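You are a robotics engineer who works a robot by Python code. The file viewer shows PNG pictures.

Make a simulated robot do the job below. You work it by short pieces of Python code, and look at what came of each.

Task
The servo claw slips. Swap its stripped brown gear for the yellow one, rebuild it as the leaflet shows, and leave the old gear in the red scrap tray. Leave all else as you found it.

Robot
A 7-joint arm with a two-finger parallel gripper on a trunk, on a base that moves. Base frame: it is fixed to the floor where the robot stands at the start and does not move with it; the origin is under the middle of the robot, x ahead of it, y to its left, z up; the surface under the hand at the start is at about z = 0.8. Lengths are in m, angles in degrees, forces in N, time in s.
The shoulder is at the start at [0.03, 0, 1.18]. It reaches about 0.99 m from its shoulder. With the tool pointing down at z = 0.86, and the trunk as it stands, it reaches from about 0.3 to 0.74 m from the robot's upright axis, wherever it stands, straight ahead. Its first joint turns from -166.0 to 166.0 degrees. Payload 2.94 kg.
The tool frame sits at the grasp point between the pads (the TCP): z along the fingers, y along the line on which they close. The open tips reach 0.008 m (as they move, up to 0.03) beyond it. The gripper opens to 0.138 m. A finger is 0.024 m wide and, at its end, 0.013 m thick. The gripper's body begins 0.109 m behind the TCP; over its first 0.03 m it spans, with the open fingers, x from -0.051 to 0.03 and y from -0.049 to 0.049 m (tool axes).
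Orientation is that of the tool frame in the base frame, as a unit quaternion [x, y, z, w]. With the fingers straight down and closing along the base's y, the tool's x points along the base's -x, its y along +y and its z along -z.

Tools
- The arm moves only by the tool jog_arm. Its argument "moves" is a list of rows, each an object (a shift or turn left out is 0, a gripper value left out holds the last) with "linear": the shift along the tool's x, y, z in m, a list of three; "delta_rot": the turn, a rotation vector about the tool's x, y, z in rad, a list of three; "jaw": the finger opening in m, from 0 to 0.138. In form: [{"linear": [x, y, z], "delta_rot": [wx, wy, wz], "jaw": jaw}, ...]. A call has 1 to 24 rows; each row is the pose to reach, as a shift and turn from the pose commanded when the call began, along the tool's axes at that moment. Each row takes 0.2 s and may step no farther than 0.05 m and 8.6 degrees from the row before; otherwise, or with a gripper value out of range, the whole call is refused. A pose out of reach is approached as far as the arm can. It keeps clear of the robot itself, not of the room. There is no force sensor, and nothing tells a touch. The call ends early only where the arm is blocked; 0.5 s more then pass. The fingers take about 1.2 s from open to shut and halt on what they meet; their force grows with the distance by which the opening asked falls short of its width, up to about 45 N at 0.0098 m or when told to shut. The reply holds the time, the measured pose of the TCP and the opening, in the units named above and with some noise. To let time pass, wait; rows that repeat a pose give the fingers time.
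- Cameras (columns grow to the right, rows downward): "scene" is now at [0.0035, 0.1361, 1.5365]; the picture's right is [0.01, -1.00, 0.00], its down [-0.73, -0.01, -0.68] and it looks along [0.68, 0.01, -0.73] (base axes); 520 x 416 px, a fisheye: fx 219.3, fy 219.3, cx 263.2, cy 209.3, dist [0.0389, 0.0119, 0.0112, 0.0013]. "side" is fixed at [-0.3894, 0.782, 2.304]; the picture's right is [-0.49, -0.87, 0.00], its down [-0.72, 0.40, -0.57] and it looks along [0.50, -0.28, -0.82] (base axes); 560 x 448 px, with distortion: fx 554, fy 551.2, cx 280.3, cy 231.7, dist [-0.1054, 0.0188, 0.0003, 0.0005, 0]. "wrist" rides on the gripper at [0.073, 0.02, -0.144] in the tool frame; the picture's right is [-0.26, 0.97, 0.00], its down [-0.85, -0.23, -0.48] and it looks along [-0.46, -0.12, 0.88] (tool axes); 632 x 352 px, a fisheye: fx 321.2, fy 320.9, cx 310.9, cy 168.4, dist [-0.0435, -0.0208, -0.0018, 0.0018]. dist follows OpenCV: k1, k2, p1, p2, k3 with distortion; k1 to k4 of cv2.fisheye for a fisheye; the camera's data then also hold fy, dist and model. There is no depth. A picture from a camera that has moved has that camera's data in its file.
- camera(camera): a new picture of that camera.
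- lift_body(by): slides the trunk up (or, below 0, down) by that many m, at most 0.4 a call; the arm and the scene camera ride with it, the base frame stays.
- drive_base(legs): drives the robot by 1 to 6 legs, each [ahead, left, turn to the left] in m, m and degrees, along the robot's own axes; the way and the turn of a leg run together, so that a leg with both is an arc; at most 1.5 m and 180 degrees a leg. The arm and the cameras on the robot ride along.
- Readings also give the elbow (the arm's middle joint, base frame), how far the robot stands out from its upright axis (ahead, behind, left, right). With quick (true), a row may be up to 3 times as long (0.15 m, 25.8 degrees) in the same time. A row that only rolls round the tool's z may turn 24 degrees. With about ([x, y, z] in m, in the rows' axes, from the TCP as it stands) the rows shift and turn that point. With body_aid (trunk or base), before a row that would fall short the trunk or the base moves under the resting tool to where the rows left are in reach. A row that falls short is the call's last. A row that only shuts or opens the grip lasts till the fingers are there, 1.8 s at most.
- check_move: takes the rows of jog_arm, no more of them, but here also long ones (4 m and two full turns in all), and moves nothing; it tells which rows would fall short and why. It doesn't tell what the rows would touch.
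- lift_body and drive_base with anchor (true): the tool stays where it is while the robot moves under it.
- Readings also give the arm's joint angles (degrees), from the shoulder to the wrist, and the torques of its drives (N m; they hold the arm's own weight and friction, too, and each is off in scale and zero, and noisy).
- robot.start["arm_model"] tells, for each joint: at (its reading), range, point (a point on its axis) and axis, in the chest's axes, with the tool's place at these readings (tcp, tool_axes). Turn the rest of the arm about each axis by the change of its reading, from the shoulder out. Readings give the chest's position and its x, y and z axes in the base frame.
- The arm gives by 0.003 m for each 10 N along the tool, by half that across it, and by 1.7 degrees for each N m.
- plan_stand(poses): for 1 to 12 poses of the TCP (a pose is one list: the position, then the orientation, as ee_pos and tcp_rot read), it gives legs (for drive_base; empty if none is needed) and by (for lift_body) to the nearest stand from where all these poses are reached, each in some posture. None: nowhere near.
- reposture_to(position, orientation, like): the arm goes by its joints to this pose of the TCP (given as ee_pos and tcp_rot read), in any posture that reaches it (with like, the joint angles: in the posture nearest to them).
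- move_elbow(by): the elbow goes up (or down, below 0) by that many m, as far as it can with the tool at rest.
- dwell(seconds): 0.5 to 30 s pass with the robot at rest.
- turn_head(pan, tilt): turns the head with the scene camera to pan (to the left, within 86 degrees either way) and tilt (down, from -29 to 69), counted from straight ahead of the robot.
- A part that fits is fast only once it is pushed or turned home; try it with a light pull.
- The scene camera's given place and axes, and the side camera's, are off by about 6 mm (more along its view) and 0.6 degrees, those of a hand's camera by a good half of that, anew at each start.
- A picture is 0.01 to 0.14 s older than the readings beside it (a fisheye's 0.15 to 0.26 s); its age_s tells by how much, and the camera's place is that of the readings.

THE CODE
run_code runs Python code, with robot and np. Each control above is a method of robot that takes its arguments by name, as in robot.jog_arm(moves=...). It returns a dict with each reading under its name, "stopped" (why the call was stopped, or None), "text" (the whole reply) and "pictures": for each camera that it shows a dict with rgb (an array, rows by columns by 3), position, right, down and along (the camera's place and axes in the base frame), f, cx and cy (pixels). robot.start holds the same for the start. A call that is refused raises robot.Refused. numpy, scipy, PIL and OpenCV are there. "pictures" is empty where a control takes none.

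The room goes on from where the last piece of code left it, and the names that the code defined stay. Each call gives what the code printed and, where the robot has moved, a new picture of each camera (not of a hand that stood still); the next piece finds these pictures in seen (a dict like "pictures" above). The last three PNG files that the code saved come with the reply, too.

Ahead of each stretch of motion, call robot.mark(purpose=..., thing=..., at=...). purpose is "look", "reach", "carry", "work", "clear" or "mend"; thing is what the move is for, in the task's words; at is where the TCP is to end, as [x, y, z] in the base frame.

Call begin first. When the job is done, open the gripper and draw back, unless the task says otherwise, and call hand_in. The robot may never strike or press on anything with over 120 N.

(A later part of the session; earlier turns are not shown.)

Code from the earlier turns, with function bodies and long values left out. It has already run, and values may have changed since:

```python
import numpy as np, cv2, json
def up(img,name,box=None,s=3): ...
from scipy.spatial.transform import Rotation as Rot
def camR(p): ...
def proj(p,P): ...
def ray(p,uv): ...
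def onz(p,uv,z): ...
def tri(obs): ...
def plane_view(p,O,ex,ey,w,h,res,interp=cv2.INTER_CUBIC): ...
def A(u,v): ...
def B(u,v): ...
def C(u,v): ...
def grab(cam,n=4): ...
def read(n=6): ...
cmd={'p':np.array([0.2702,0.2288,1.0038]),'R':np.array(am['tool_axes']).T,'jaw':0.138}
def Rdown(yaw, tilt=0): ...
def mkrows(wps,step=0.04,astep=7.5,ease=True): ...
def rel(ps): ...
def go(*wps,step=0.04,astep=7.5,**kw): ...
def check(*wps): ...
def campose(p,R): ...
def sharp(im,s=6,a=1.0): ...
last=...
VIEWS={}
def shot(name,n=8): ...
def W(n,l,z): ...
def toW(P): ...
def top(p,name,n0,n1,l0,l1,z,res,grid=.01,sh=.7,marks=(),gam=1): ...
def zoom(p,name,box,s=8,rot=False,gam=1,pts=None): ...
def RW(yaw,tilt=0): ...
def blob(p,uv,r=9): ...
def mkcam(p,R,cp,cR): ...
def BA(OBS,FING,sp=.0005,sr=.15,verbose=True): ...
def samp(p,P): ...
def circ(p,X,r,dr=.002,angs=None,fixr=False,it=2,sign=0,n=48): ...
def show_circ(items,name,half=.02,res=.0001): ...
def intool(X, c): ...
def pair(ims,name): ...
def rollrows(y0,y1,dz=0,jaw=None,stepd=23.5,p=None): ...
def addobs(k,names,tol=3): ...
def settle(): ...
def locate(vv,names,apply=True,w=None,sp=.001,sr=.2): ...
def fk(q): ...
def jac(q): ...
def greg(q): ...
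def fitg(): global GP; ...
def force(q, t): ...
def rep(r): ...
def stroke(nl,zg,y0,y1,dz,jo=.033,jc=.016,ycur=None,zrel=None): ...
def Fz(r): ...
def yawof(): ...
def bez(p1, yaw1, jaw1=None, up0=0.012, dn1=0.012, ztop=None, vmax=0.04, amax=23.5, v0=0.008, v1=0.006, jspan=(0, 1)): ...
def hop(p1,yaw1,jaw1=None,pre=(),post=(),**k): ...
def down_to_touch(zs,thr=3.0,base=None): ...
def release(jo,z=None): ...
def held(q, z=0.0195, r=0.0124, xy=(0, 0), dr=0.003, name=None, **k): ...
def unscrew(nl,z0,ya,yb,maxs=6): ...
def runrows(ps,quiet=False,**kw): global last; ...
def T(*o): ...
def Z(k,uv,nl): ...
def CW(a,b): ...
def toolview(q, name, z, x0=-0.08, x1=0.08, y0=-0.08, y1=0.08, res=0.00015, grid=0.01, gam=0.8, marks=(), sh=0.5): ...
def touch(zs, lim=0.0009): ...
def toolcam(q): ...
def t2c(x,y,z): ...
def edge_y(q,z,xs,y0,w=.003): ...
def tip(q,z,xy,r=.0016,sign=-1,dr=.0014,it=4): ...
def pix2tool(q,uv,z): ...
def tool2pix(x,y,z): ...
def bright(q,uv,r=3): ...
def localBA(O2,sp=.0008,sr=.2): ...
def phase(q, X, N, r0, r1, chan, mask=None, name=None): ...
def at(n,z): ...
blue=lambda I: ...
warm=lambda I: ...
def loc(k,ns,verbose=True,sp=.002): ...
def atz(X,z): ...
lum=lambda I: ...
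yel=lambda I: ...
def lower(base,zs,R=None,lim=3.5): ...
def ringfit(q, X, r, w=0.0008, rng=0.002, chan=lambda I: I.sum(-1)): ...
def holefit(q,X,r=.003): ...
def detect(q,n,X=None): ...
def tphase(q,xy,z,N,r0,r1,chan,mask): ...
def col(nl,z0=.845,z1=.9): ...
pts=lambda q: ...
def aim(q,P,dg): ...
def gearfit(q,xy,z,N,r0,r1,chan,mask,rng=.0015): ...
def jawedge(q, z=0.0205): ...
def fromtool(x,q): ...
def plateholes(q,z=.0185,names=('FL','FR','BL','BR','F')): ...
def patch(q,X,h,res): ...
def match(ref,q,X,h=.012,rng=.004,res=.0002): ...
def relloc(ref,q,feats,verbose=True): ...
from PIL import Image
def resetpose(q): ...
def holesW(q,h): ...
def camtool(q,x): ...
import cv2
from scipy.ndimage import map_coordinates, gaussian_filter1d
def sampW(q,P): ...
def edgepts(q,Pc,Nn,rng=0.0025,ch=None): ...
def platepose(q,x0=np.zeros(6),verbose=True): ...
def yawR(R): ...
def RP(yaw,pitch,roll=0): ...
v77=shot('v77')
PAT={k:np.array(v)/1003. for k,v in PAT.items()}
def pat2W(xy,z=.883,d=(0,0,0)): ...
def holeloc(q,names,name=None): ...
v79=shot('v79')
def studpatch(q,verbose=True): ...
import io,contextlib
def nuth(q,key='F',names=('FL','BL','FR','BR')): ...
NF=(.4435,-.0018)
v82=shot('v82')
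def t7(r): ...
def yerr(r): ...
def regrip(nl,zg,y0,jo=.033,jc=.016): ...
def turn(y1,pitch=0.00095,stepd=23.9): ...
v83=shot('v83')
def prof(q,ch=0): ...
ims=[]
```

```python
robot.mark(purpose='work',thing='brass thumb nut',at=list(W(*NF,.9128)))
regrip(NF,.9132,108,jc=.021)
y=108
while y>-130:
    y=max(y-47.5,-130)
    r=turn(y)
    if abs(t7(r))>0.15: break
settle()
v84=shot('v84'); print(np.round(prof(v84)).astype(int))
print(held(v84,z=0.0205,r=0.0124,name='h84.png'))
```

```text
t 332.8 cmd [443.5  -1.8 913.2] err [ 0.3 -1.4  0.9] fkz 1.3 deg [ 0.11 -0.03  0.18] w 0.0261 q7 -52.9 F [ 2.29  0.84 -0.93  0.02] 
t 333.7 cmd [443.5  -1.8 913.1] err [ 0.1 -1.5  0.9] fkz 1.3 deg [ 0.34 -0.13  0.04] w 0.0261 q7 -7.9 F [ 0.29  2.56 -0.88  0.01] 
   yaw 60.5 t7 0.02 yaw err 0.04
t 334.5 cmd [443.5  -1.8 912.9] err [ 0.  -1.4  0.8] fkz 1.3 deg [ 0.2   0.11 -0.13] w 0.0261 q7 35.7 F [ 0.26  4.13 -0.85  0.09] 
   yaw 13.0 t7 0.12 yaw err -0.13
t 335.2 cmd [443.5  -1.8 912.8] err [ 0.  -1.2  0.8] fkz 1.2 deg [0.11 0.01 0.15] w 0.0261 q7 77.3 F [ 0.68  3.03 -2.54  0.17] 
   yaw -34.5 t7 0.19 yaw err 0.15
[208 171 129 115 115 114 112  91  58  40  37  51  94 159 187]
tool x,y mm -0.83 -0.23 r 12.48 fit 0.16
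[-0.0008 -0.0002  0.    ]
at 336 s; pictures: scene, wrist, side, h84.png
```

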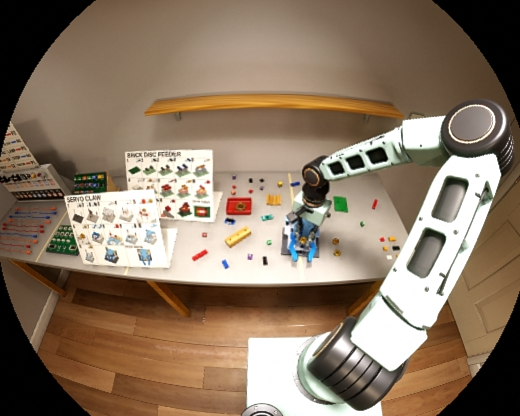

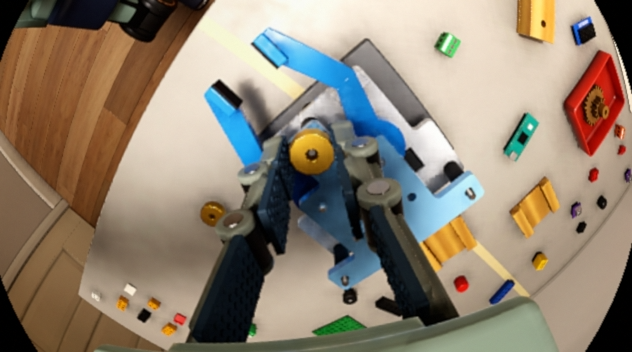

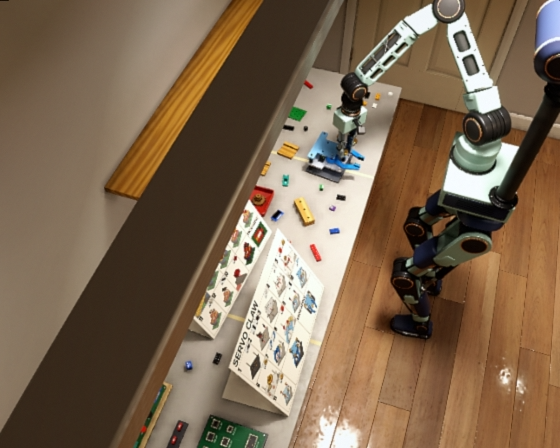

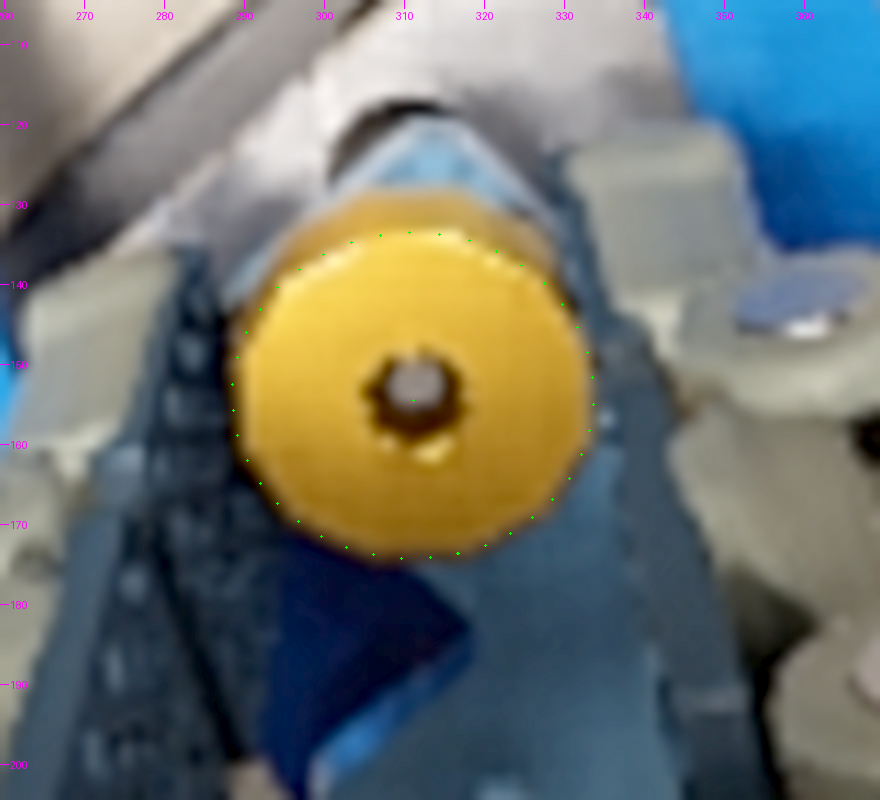

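```python
robot.mark(purpose='work',thing='brass thumb nut',at=list(cmd['p']))
runrows([(cmd['p'].copy(),cmd['R'],0.016)])
va=shot('v85a')
r=turn(cmd['yaw']-20)
vb=shot('v85b')
if t7(r)<0.38:
    r=turn(cmd['yaw']-20)
v85=shot('v85')
ims=[np.array(Image.fromarray(q['rgb']).crop((281,123,341,183)).resize((480,480),Image.BICUBIC)) for q in (va,vb,v85)]
Image.fromarray(np.hstack(ims)).save('st.png')
```

```text
t 336.7 cmd [443.5  -1.8 912.8] err [ 0.  -1.2  0.8] fkz 0.9 deg [ 0.23  0.01 -0.08] w 0.0261 q7 77.5 F [ 0.36  1.07 -0.88  0.02] 
t 337.3 cmd [443.5  -1.8 912.8] err [ 0.  -1.4  0.7] fkz 0.8 deg [ 0.23 -0.03  0.07] w 0.0261 q7 94.6 F [-0.01 -0.12  2.15  0.18] 
   yaw -54.5 t7 0.17 yaw err 0.07
t 337.9 cmd [443.5  -1.8 912.7] err [ 0.  -1.4  0.8] fkz 3.4 deg [ 0.25  0.05 -0.04] w 0.0261 q7 111.7 F [0.51 0.15 1.71 0.24] 
   yaw -74.5 t7 0.24 yaw err -0.04
at 338 s; pictures: scene, wrist, side, st.png
```

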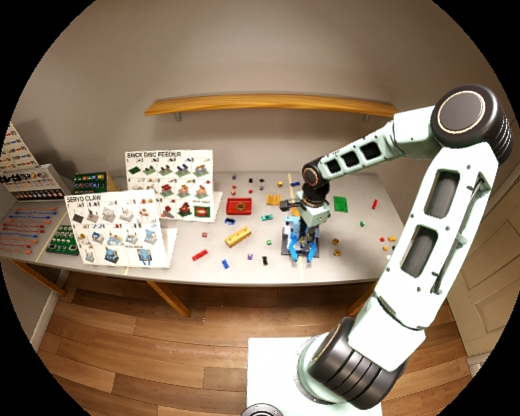

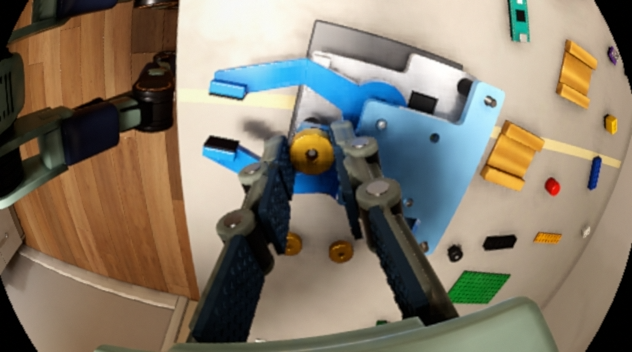

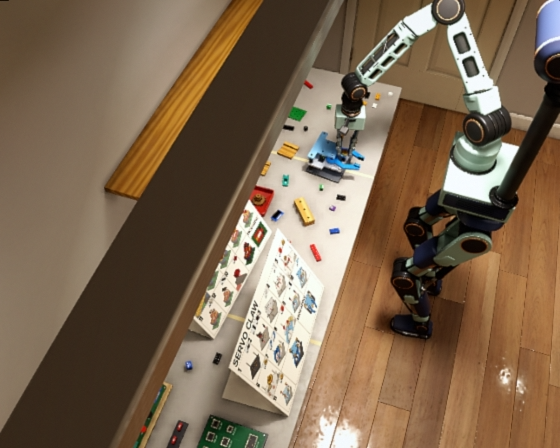

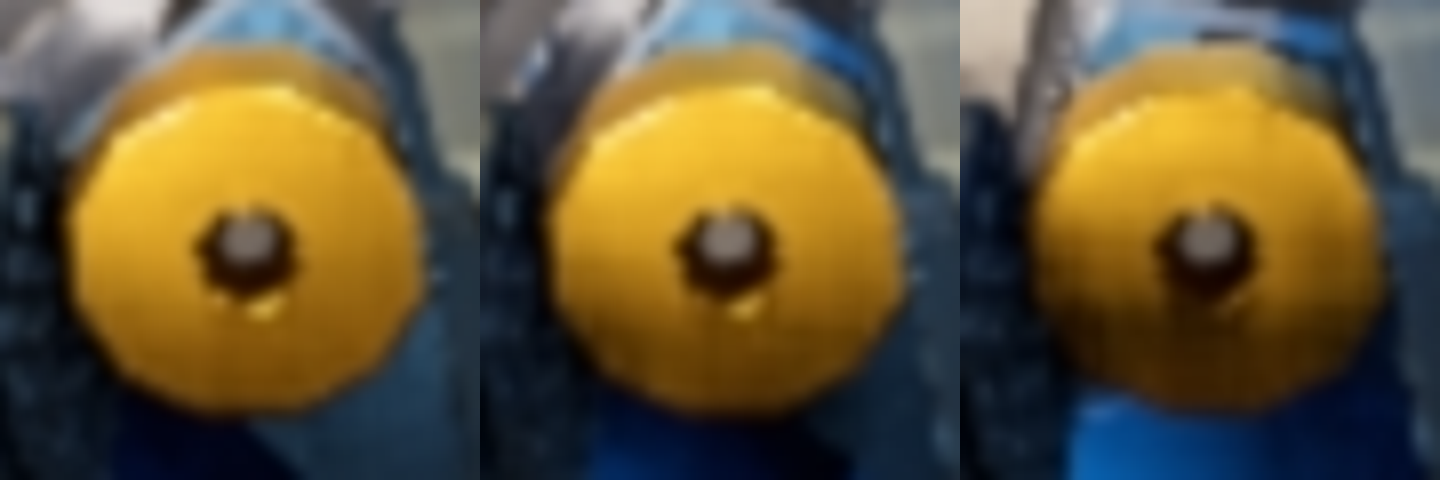

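```python
for i in range(2):
    r=turn(cmd['yaw']-20)
    if t7(r)>0.33: break
v86=shot('v86'); studpatch(v86); print(np.round(prof(v86)).astype(int))
ims=[np.array(Image.fromarray(q['rgb']).crop((281,123,341,183)).resize((480,480),Image.BICUBIC)) for q in (v85,v86,VIEWS['v14'])]
Image.fromarray(np.hstack(ims)).save('st.png')
```

```text
t 338.6 cmd [443.5  -1.8 912.7] err [ 0.3 -1.3  0.7] fkz 2.9 deg [-0.2  -0.15 -0.02] w 0.0261 q7 127.9 F [2.07 0.54 1.38 0.29] 
   yaw -94.5 t7 0.30 yaw err -0.02
t 339.1 cmd [443.5  -1.8 912.6] err [ 0.4 -1.4  0.8] fkz 3.1 deg [-0.07 -0.09  0.2 ] w 0.0261 q7 144.6 F [ 1.4  -0.5   2.38  0.3 ] 
   yaw -114.5 t7 0.30 yaw err 0.20
nut x -0.88  patch from -7.75 to -5.75  h 2.00 peak 0.00
[32 26 16  8  5  5  6 12 19 25 26 27 30 31 30]
at 339 s; pictures: scene, wrist, side, st.png
```

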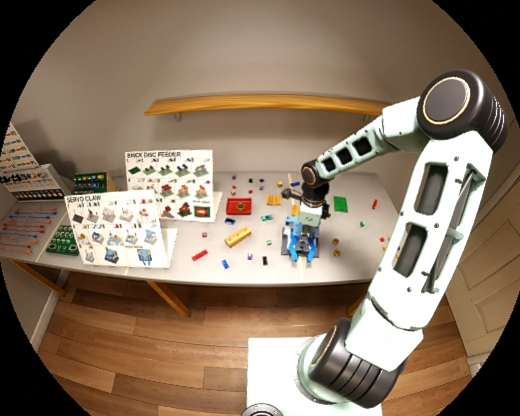

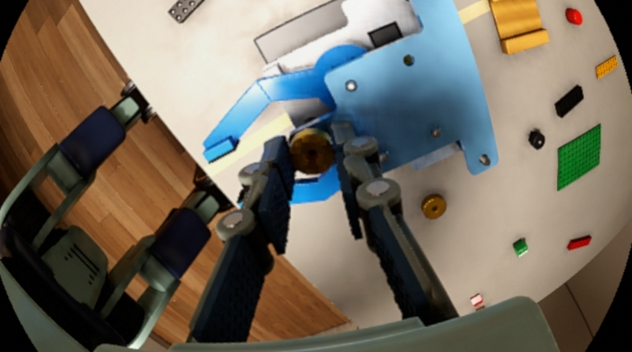

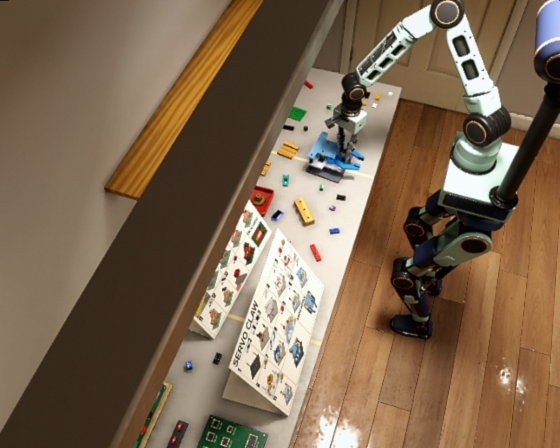

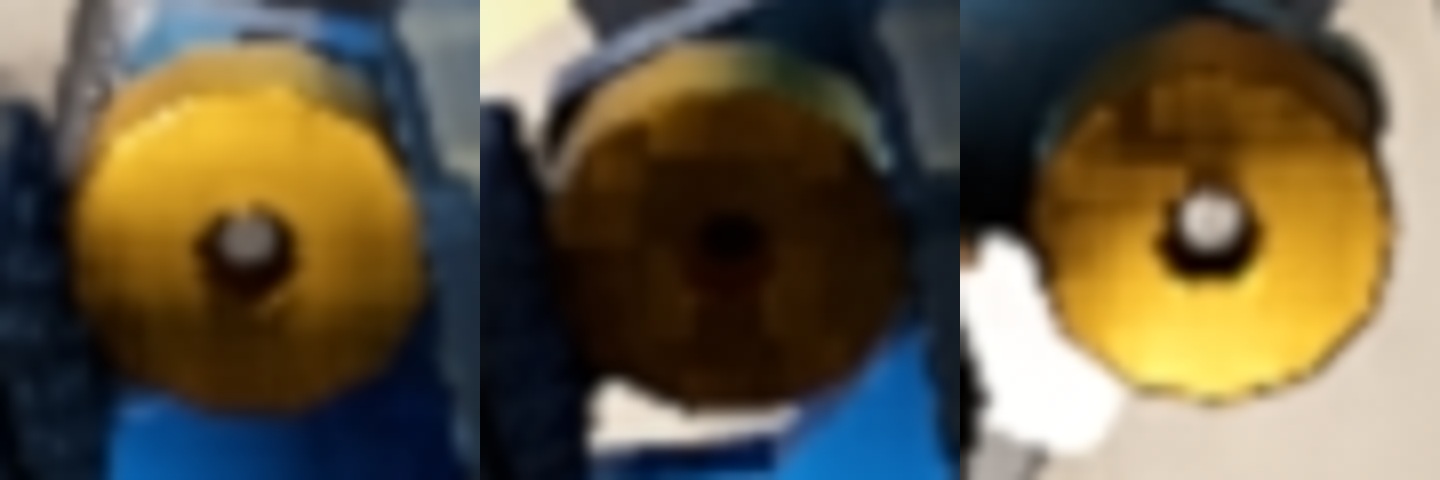

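```python
def plateview(q,x,cxy,z,h=0.012,res=0.00006,marks=()):
    a=np.arange(-h,h,res); X,Y=np.meshgrid(a,a,indexing='ij')
    o=pat2W(cxy,z+x[3],x[:3]); ex=pat2W(np.array(cxy)+[1,0],z+x[3],x[:3])-o; ey=pat2W(np.array(cxy)+[0,1],z+x[3],x[:3])-o
    P=o+X.reshape(-1,1)*ex-Y.reshape(-1,1)*ey
    im=np.clip(sampW(q,P),0,255).reshape(len(a),len(a),3); im=(255*(im/255)**0.7).astype(np.uint8).copy()
    c=len(a)//2
    cv2.circle(im,(c,c),int(0.0025/res),(255,0,255),1); cv2.drawMarker(im,(c,c),(255,0,255),cv2.MARKER_CROSS,10,1)
    return im
PAT['R']=np.array([-.0326,-.058]); PAT['L']=np.array([-.0326,.058])
rows=[[],[]]
for v,nm in [('v74',['FL','FR','BL','BR']),('v77',['FL','FR','BL']),('v83',['FL','FR','BL','BR']),('v86',['FL','BL','BR'])]:
    q=VIEWS[v]; print(v); x=holeloc(q,nm)
    for i,k in enumerate('RL'): rows[i].append(plateview(q,x,PAT[k],.889))
Image.fromarray(np.vstack([np.hstack(r_) for r_ in rows])).save('st.png')
for k in 'RL': print(k,np.round(toW(pat2W(PAT[k]))*1000,1))
```

```text
v74
FL [484.08  18.27 883.  ] 2.78 0.22
FR [478.91 -29.57 883.  ] 3.34 0.05
BL [519.38  13.95 883.  ] 3.01 0.09
BR [514.25 -33.21 883.  ] 3.32 0.1
plate off n,l [0.26 0.97] rot 0.14 dz 1.33 res [-0.49  0.14  0.3  -0.29  0.31  0.1  -0.11  0.05  0.33  0.09]
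v77
FL [482.36  18.5  883.  ] 3.16 0.05
FR [478.01 -27.97 883.  ] 2.93 0.21
BL [517.65  14.58 883.  ] 3.0 0.09
plate off n,l [-0.77  2.18] rot 0.42 dz -1.51 res [-0.4  -0.4   0.48  0.07 -0.12  0.36 -0.38  0.28]
v83
FL [481.85  18.47 883.  ] 2.84 0.11
FR [475.34 -30.02 883.  ] 2.45 0.07
BL [516.79  14.54 883.  ] 3.13 0.08
BR [512.42 -33.89 883.  ] 2.32 0.17
plate off n,l [-1.63  1.84] rot 0.11 dz 3.97 res [-0.44  0.93  0.29 -1.06  0.8  -0.48 -0.71  0.49  0.99  0.07]
v86
FL [482.87  17.11 883.  ] 2.91 0.23
BL [519.13  15.04 883.  ] 3.64 0.18
BR [513.97 -34.31 883.  ] 2.75 0.24
plate off n,l [-0.01  1.9 ] rot 1.0 dz 3.82 res [-0.62 -0.75  0.5   1.48  0.1  -0.78  0.95  0.67]
R [537.2 -71.1 883. ]
L [550.2  44.2 883. ]
at 339 s; pictures: st.png
```

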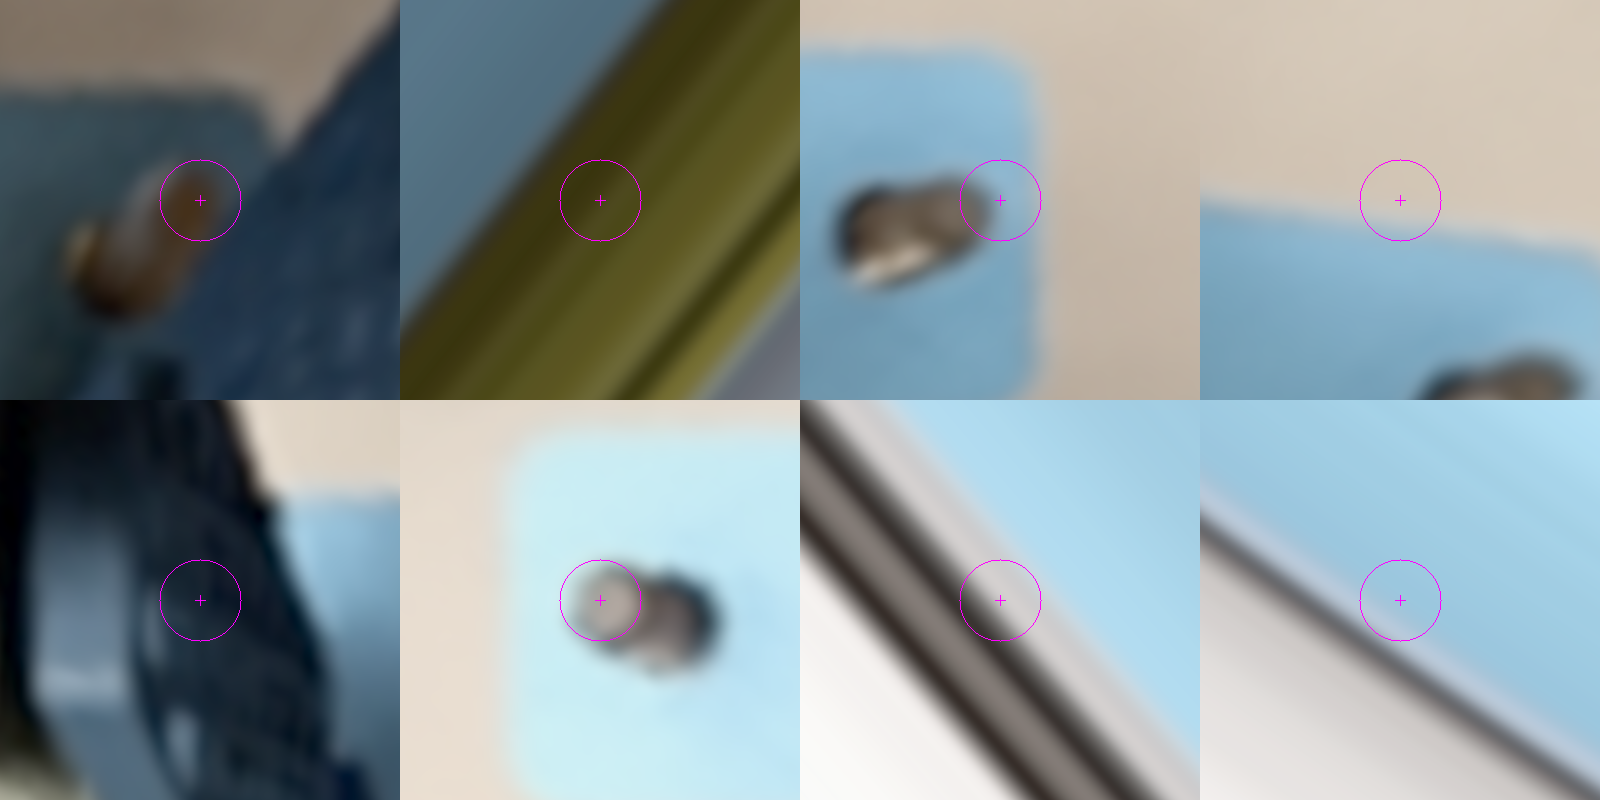

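```python
robot.mark(purpose='clear',thing='brass thumb nut',at=list(W(*NF,.94)))
r=runrows([(cmd['p'].copy(),cmd['R'],0.040)])
robot.mark(purpose='reach',thing='brass thumb nut',at=list(W(.4400,-.1448,.8298)))
ps=bez(W(.4400,-.1448,.8298),-35,0.040,up0=0.025,dn1=0.03,ztop=0.96)
for p_,R_,j in ps: print(np.round(toW(p_)*1000,1),round(yawR(R_),1),round(j,3))
P=np.array([toW(p_) for p_,_,_ in ps])
assert all(z>0.925 for n,l,z in P if -0.09<l<-0.008)
r=hop(W(.4400,-.1448,.8298),-35,0.040,up0=0.025,dn1=0.03,ztop=0.96)
settle()
v87=shot('v87')
print(held(v87,z=0.020,r=0.0125,name='h87.png'))
```

```text
t 339.8 cmd [443.5  -1.8 912.6] err [-0.6  0.1 -0. ] fkz 2.8 deg [-0.07 -0.09 -0.05] w 0.0404 q7 144.9 F [ 0.92 -0.22 -1.44  0.03] 
[443.5  -1.8 927.4] -114.5 0.04
[443.5  -3.3 942.1] -109.7 0.04
[443.2 -12.1 948.6] -101.5 0.04
[442.9 -27.1 953.1] -93.2 0.04
[442.4 -46.3 954.7] -85.0 0.04
[441.9 -68.  952.7] -76.7 0.04
[441.3 -90.1 946.3] -68.5 0.04
[ 440.8 -110.7  934.8] -60.2 0.04
[ 440.4 -128.   917.4] -52.0 0.04
[ 440.1 -140.   893.4] -43.7 0.04
[ 440.  -144.8  863.3] -35.8 0.04
[ 440.  -144.8  840.9] -35.0 0.04
[ 440.  -144.8  829.8] -35.0 0.04
t 342.8 cmd [ 440.  -144.8  829.8] err [-2.  -1.9  1.9] fkz 2.3 deg [ 0.    0.   -0.15] w 0.0404 q7 65.0 F [-0.22  0.63 -0.97  0.02] 
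tool x,y mm -0.82 -0.9 r 12.46 fit 0.18
[-0.0008 -0.0009  0.    ]
at 343 s; pictures: scene, wrist, side, h87.png
```

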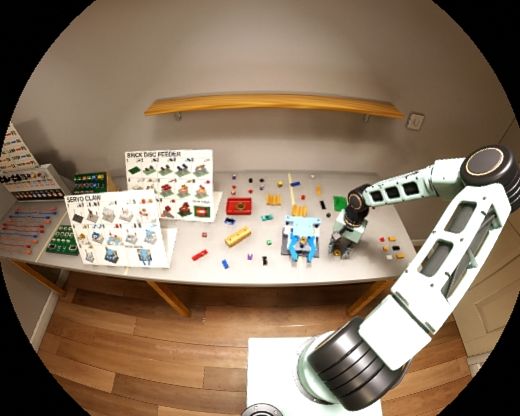

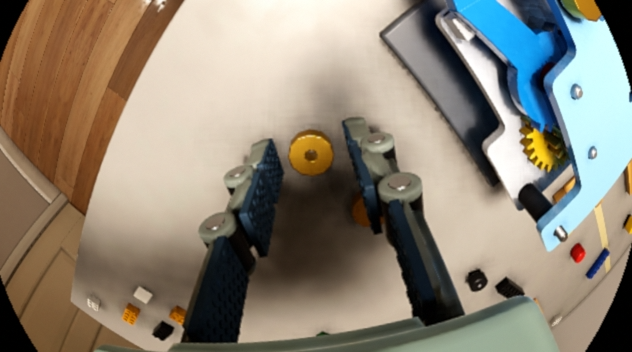

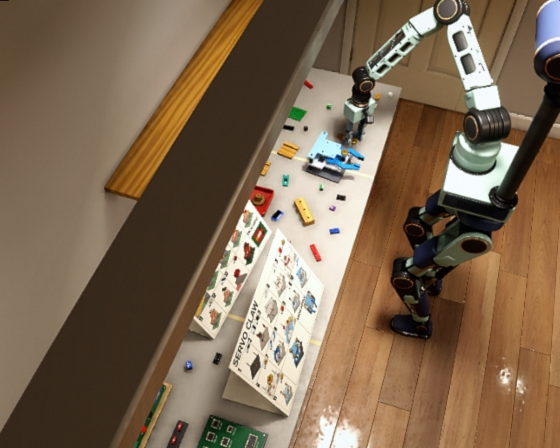

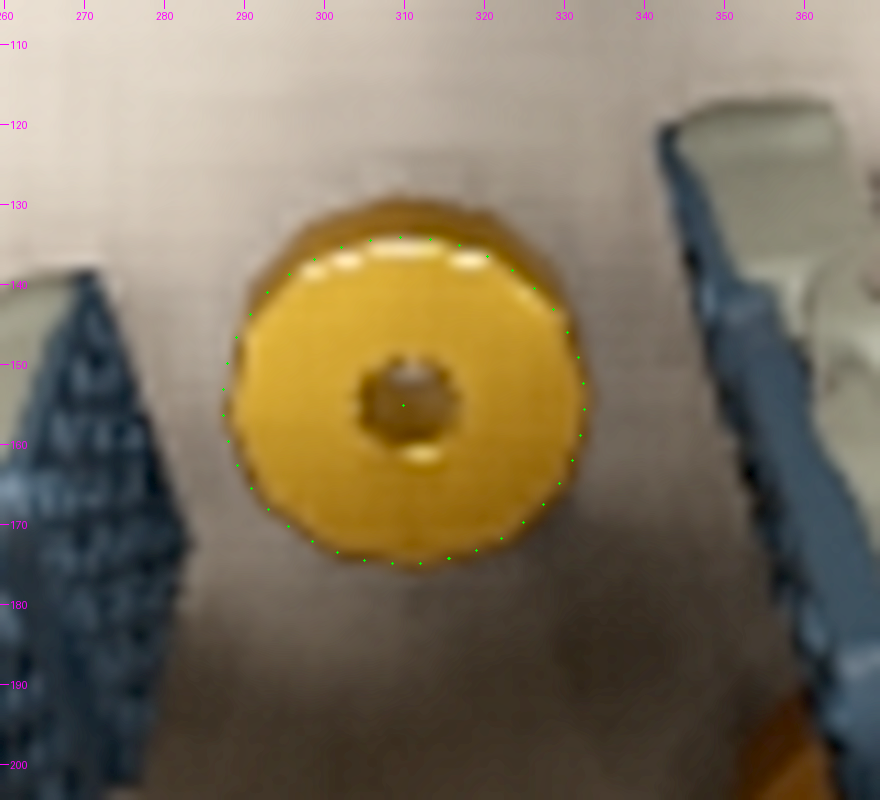

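```python
p=cmd['p']+cmd['R']@np.array([-0.0006,-0.0006,0])
robot.mark(purpose='reach',thing='brass thumb nut',at=list(p))
r=runrows([(p,cmd['R'],0.036),(p,cmd['R'],0.016)])
assert 0.024<r['width']<0.028
NR=(.5368,-.0704)
robot.mark(purpose='carry',thing='brass thumb nut',at=list(W(*NR,.917)))
ps=bez(W(*NR,.9240),25,None,up0=0.05,dn1=0.015,ztop=0.96)
for p_,R_,j in ps: print(np.round(toW(p_)*1000,1),round(yawR(R_),1),round(j,3))
P=np.array([toW(p_) for p_,_,_ in ps])
assert all(z>0.9235 for n,l,z in P if l>-0.115)
r=hop(W(*NR,.9240),25,None,up0=0.05,dn1=0.015,ztop=0.96)
settle()
v88=shot('v88')
print(held(v88,z=0.0205,r=0.0124))
toolview(v88,'t88.png',0.041,-0.04,0.08,-0.03,0.12,res=0.00013)
x=holeloc(v88,['FL','FR','BL','BR'])
PS=pat2W(PAT['R'],.889+x[3],x[:3]); print(np.round(toW(PS)*1000,2), np.round(v88['tR'].T@(PS-v88['tp'])*1000,2))
```

```text
t 344.5 cmd [ 440.1 -145.6  829.8] err [-2.1 -2.2  1.2] fkz 1.9 deg [-0.11 -0.12 -0.15] w 0.0259 q7 65.0 F [ 0.29  0.37 -1.47 -0.  ] 
[ 440.1 -145.6  844.3] -35.0 0.016
[ 440.1 -145.6  871.3] -35.0 0.016
[ 442.9 -143.5  904.6] -29.0 0.016
[ 453.5 -135.2  929. ] -21.0 0.016
[ 469.6 -122.7  944.7] -13.0 0.016
[ 488.4 -108.   953. ] -5.0 0.016
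[507.3 -93.4 955.2] 3.0 0.016
[523.4 -80.8 952.3] 11.0 0.016
[534.  -72.5 945.8] 18.9 0.016
[536.8 -70.4 934.8] 25.0 0.016
[536.8 -70.4 924. ] 25.0 0.016
t 347.2 cmd [536.8 -70.4 924. ] err [ 0.5 -1.7  0.4] fkz 2.1 deg [ 0.13 -0.19  0.36] w 0.0259 q7 8.4 F [-0.36  0.46  0.33  0.05] 
tool x,y mm -0.48 -0.12 r 12.37 fit 0.17
[-0.0005 -0.0001  0.    ]
FL [482.95  16.6  883.  ] 3.3 0.1
FR [477.92 -31.09 883.  ] 2.98 0.11
BL [518.09  12.51 883.  ] 2.88 0.16
BR [513.27 -35.06 883.  ] 2.87 0.16
plate off n,l [-0.64 -1.44] rot 0.29 dz 1.38 res [-0.37 -0.16  0.11 -0.16 -0.14  0.33  0.33 -0.    0.34  0.2 ]
[536.85 -72.4  890.38] [ 0.8  -1.83 33.62]
at 348 s; pictures: scene, wrist, side, t88.png
```

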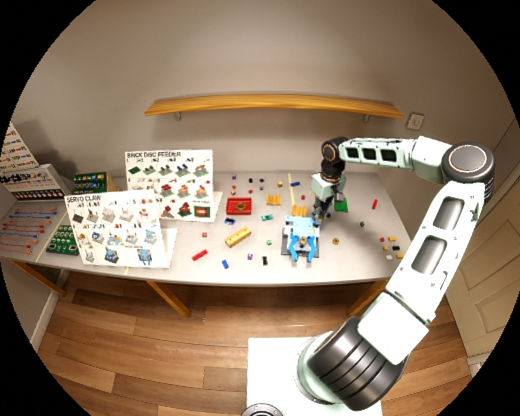

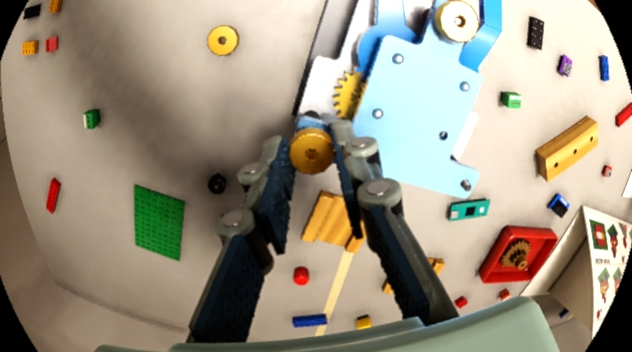

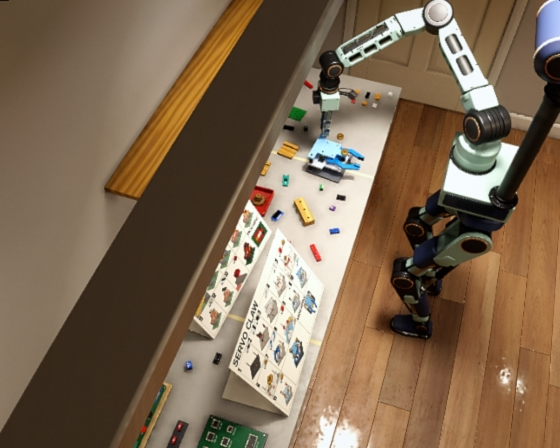

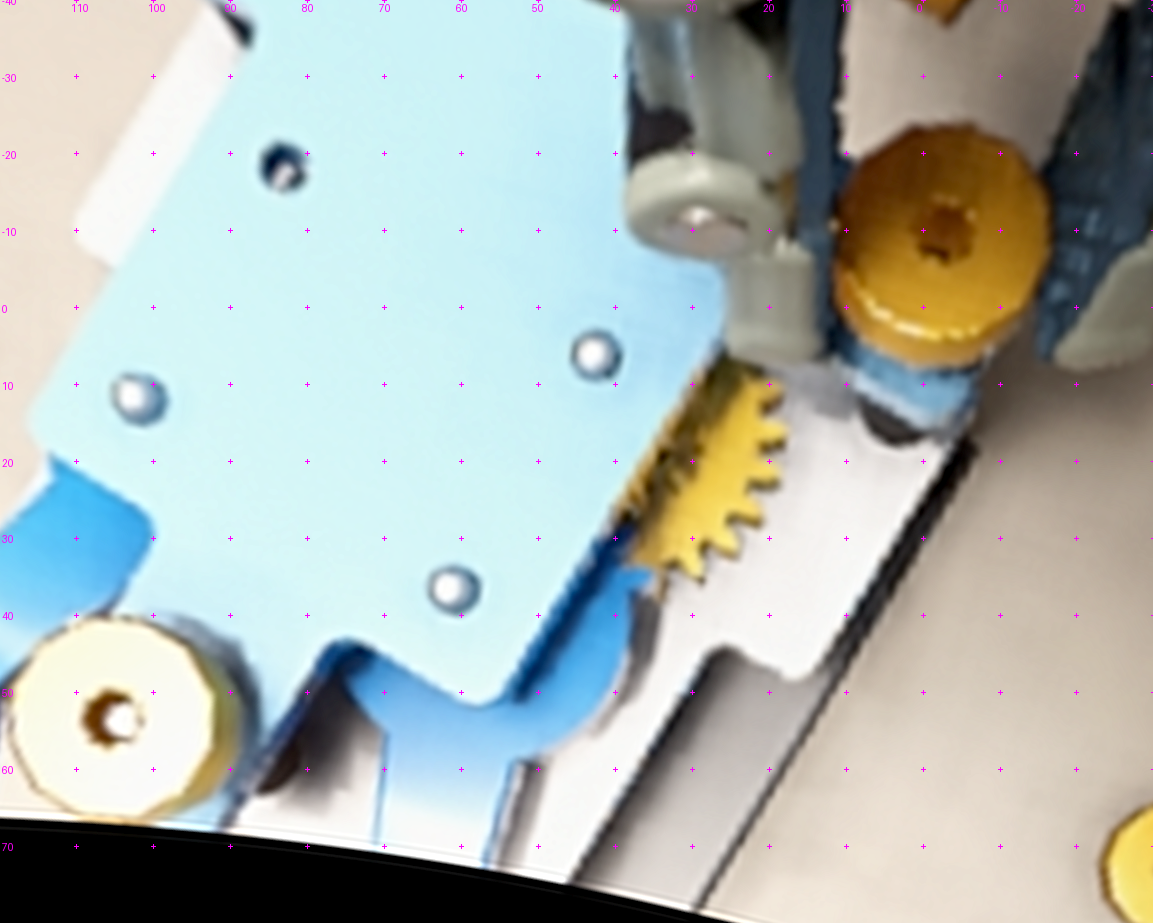

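```python
def pv(q,x,cxy,h=0.022,res=0.00008):
    im=plateview(q,x,cxy,.883,h=h,res=res)
    c=im.shape[0]//2; s=np.sign(cxy[1])
    for d in (-0.0118,0.0118): cv2.line(im,(0,int(c+d/res)),(im.shape[1],int(c+d/res)),(255,0,255),1)
    cv2.line(im,(int(c-s*0.010/res),0),(int(c-s*0.010/res),im.shape[0]),(255,0,255),1)
    return im
with contextlib.redirect_stdout(io.StringIO()):
    x88=holeloc(v88,['FL','FR','BL','BR']); x77=holeloc(v77,['FL','FR','BL']); x79=holeloc(v79,['FL','FR','BL','BR'])
Image.fromarray(np.vstack([np.hstack([pv(v88,x88,PAT['R']),pv(v88,x88,PAT['L'])]),np.hstack([pv(v79,x79,PAT['R']),pv(v77,x77,PAT['L'])])])).save('st.png')
```

```text
at 348 s; pictures: st.png
```

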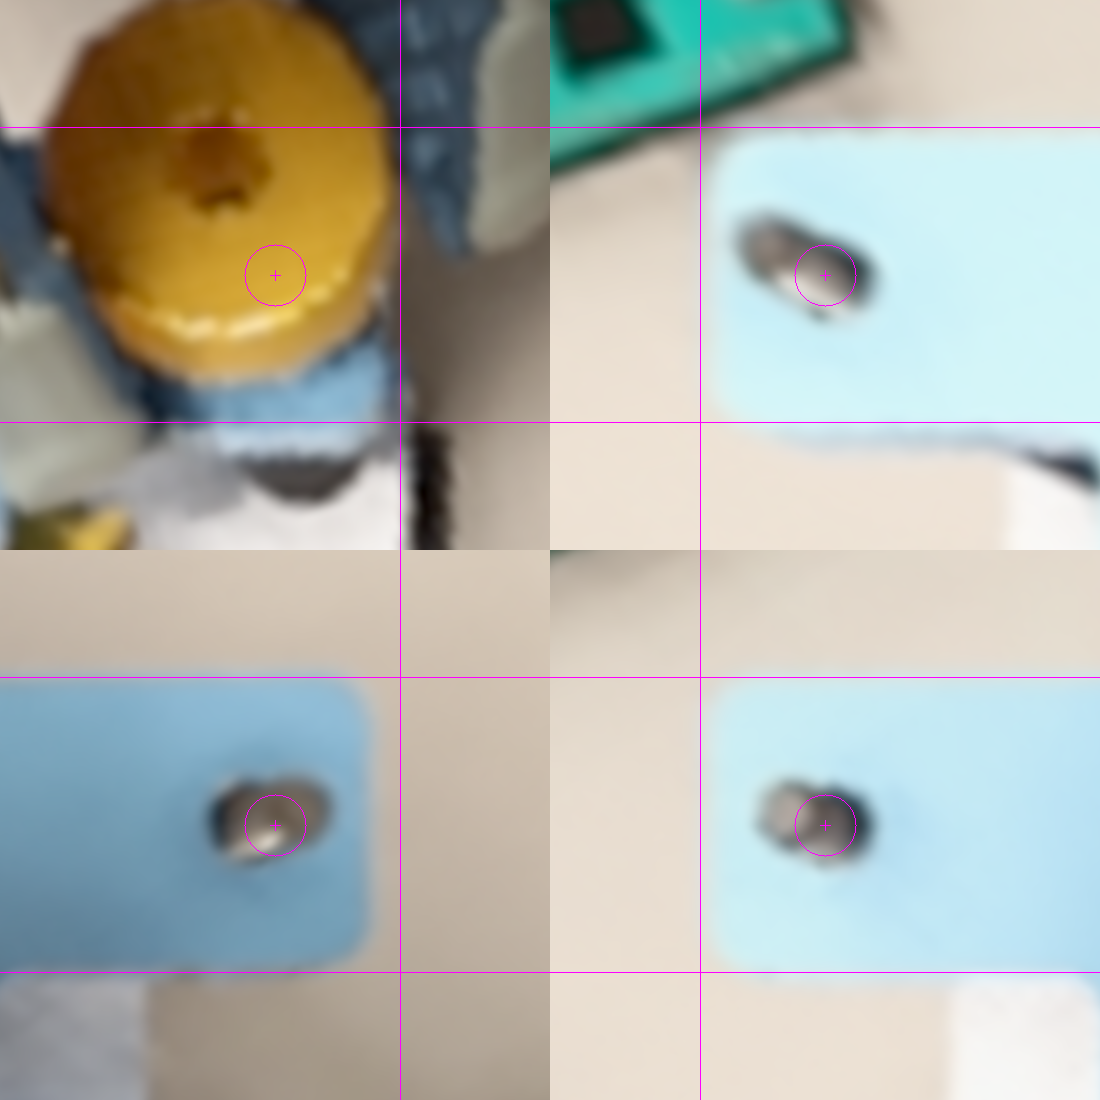

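```python
PAT['R']=np.array([-.0326,-.057]); PAT['L']=np.array([-.0326,.057])
NR=(.5365,-.0716)
R=RW(25)
r=runrows([(W(*NR,.9220),R,.016),(W(*NR,.9190),R,.016),(W(*NR,.9165),R,.016),(W(*NR,.9165),R,.016),(W(*NR,.9165),R,.016)])
v89=shot('v89'); studpatch(v89); print(np.round(prof(v89)).astype(int))
print(held(v89,z=0.0205,r=0.0124,name='h89.png'))
x=holeloc(v89,['FL','BL','FR','BR'])
PS=pat2W(PAT['R'],.889+x[3],x[:3]); print(np.round(toW(PS)*1000,2), np.round(v89['tR'].T@(PS-v89['tp'])*1000,2))
print(r['joint torques'])
```

```text
t 348.7 cmd [536.5 -71.6 916.5] err [ 0.7 -1.6  1.5] fkz 3.0 deg [ 0.19 -0.29  0.1 ] w 0.0259 q7 8.6 F [ 2.2   3.39  0.72 -0.03] 
nut x -0.91  patch from -9.00 to -3.15  h 5.85 peak 0.00
[150 120  85  62  51  47  48  50  48  46  44  49  68  93  94]
tool x,y mm -0.91 -0.11 r 12.32 fit 0.19
[-0.0009 -0.0001  0.    ]
FL [483.29  15.99 883.  ] 3.26 0.16
BL [517.86  10.62 883.  ] 2.91 0.11
FR [478.01 -31.8  883.  ] 3.21 0.07
BR [513.3  -36.12 883.  ] 2.84 0.21
plate off n,l [-0.38 -2.2 ] rot -0.09 dz 0.45 res [-0.98 -0.37  0.46  1.03 -0.02 -0.28  0.48 -0.3   0.11 -0.06]
[536.82 -72.34 889.45] [ 0.02 -0.8  27.05]
[2.51, -20.65, 2.74, -4.23, -0.38, 1.01, 0.13]
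at 349 s; pictures: scene, wrist, side, h89.png
```

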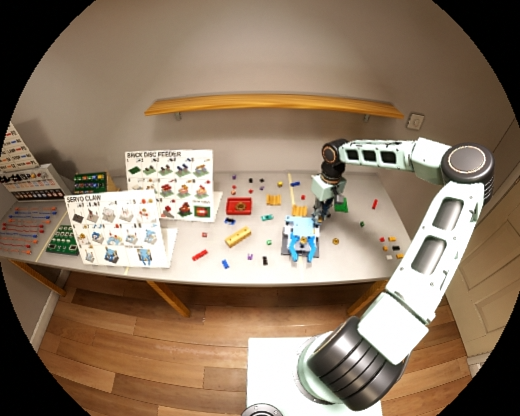

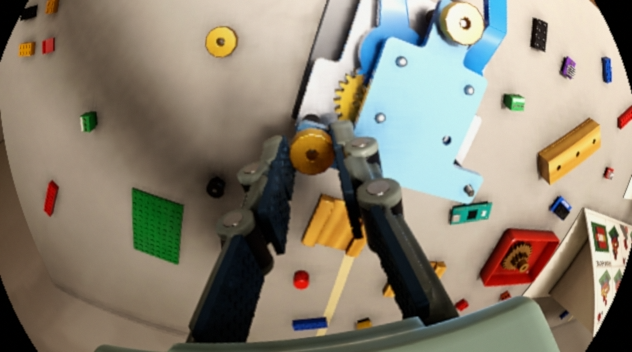

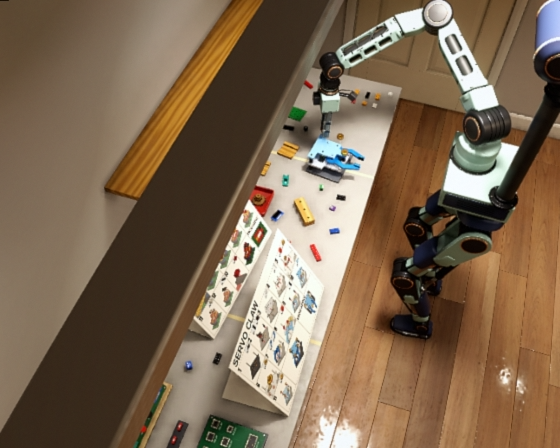

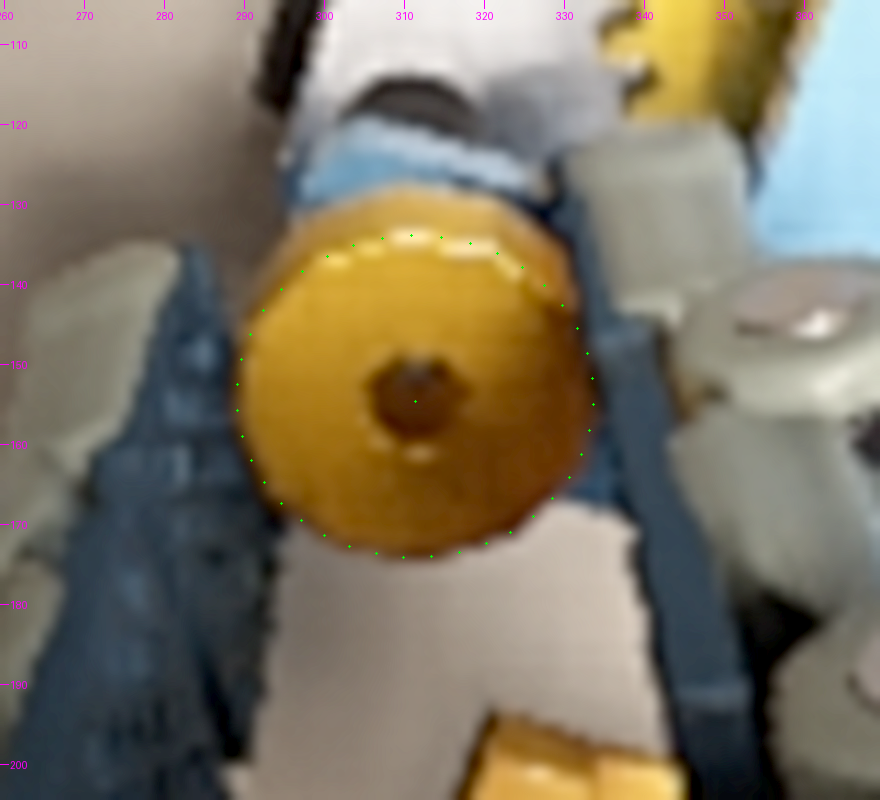

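```python
NR=(.5367,-.0712)
robot.mark(purpose='work',thing='brass thumb nut',at=list(W(*NR,.9148)))
p=W(*NR,.9153)
r=runrows([(p,RW(25),.016)]+rollrows(25,-142,dz=-0.0005,stepd=23.9,p=p)); cmd['yaw']=-142
settle()
v90=shot('v90'); studpatch(v90); print(np.round(prof(v90)).astype(int))
print(held(v90,z=0.0205,r=0.0124,name='h90.png'))
print(r['joint torques'], r['joint angles'], r["joints allow a turn about the tool's z of"])
```

```text
t 350.8 cmd [536.7 -71.2 914.8] err [ 0.7 -0.7  2.9] fkz 2.9 deg [ 0.34  0.13 -0.19] w 0.0259 q7 155.8 F [-0.55  3.44  3.41 -0.02] 
nut x -1.07  patch from -5.50 to -3.10  h 2.40 peak 0.06
[ 61  74  91  93  71  48  36  32  32  29  25  38 100 182 223]
tool x,y mm -1.07 -0.24 r 12.62 fit 0.17
[-0.0011 -0.0002  0.    ]
[1.66, -20.76, -0.41, -6.18, -0.89, -0.18, 0.16] [31.0, 42.9, 31.1, 99.0, -28.7, 46.2, 155.8] [80.0, -350.0]
at 351 s; pictures: scene, wrist, side, h90.png
```

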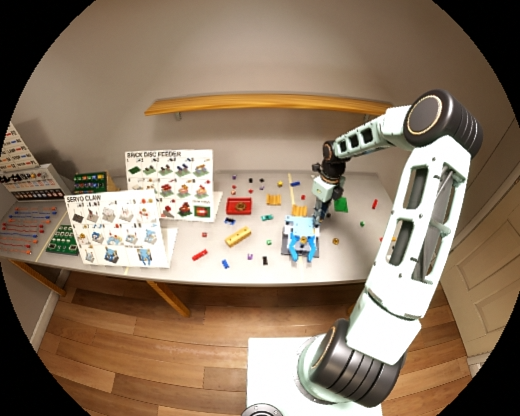

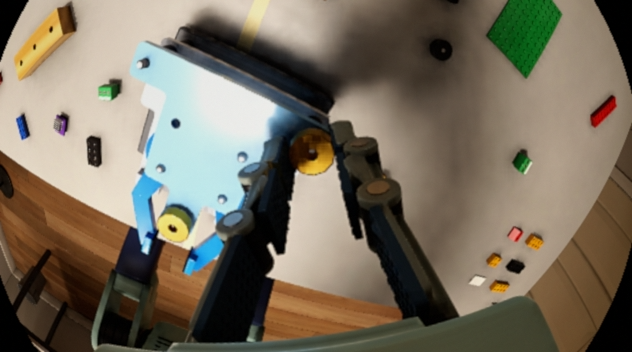

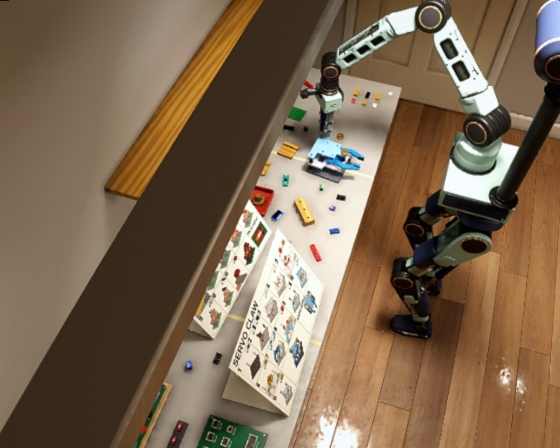

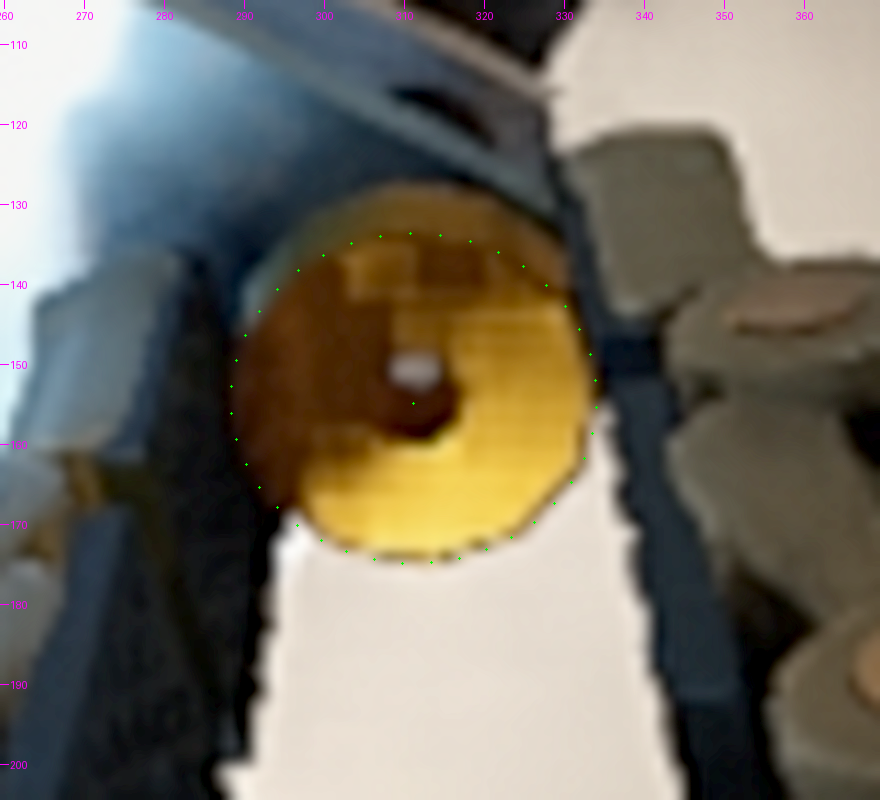

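```python
NR=(.5366,-.0708)
robot.mark(purpose='work',thing='brass thumb nut',at=list(W(*NR,.9151)))
regrip(NR,.9165,205)
r=turn(-142,pitch=0.0014)
settle()
v91=shot('v91'); studpatch(v91); print(np.round(prof(v91)).astype(int))
print(held(v91,z=0.0205,r=0.0124,name='h91.png'))
```

```text
t 356.0 cmd [536.6 -70.8 916.5] err [-0.7 -1.8  0.9] fkz 0.8 deg [-0.22  0.13 -0.06] w 0.0259 q7 -164.1 F [ 0.19  1.64  0.73 -0.02] 
t 359.4 cmd [536.6 -70.8 915.2] err [-0.3 -2.3 -0.2] fkz 0.9 deg [ 0.23 -0.1  -0.26] w 0.0259 q7 157.0 F [ 1.7  -0.04  0.69  0.02] 
   yaw -142 t7 0.02 yaw err -0.26
nut x -0.43  patch from -5.65 to -2.30  h 3.35 peak 0.18
[ 61  95 122 132 123  85  43  26  27  25  23  51 120 192 219]
tool x,y mm -0.43 -0.14 r 12.42 fit 0.13
[-0.0004 -0.0001  0.    ]
at 360 s; pictures: scene, wrist, side, h91.png
```

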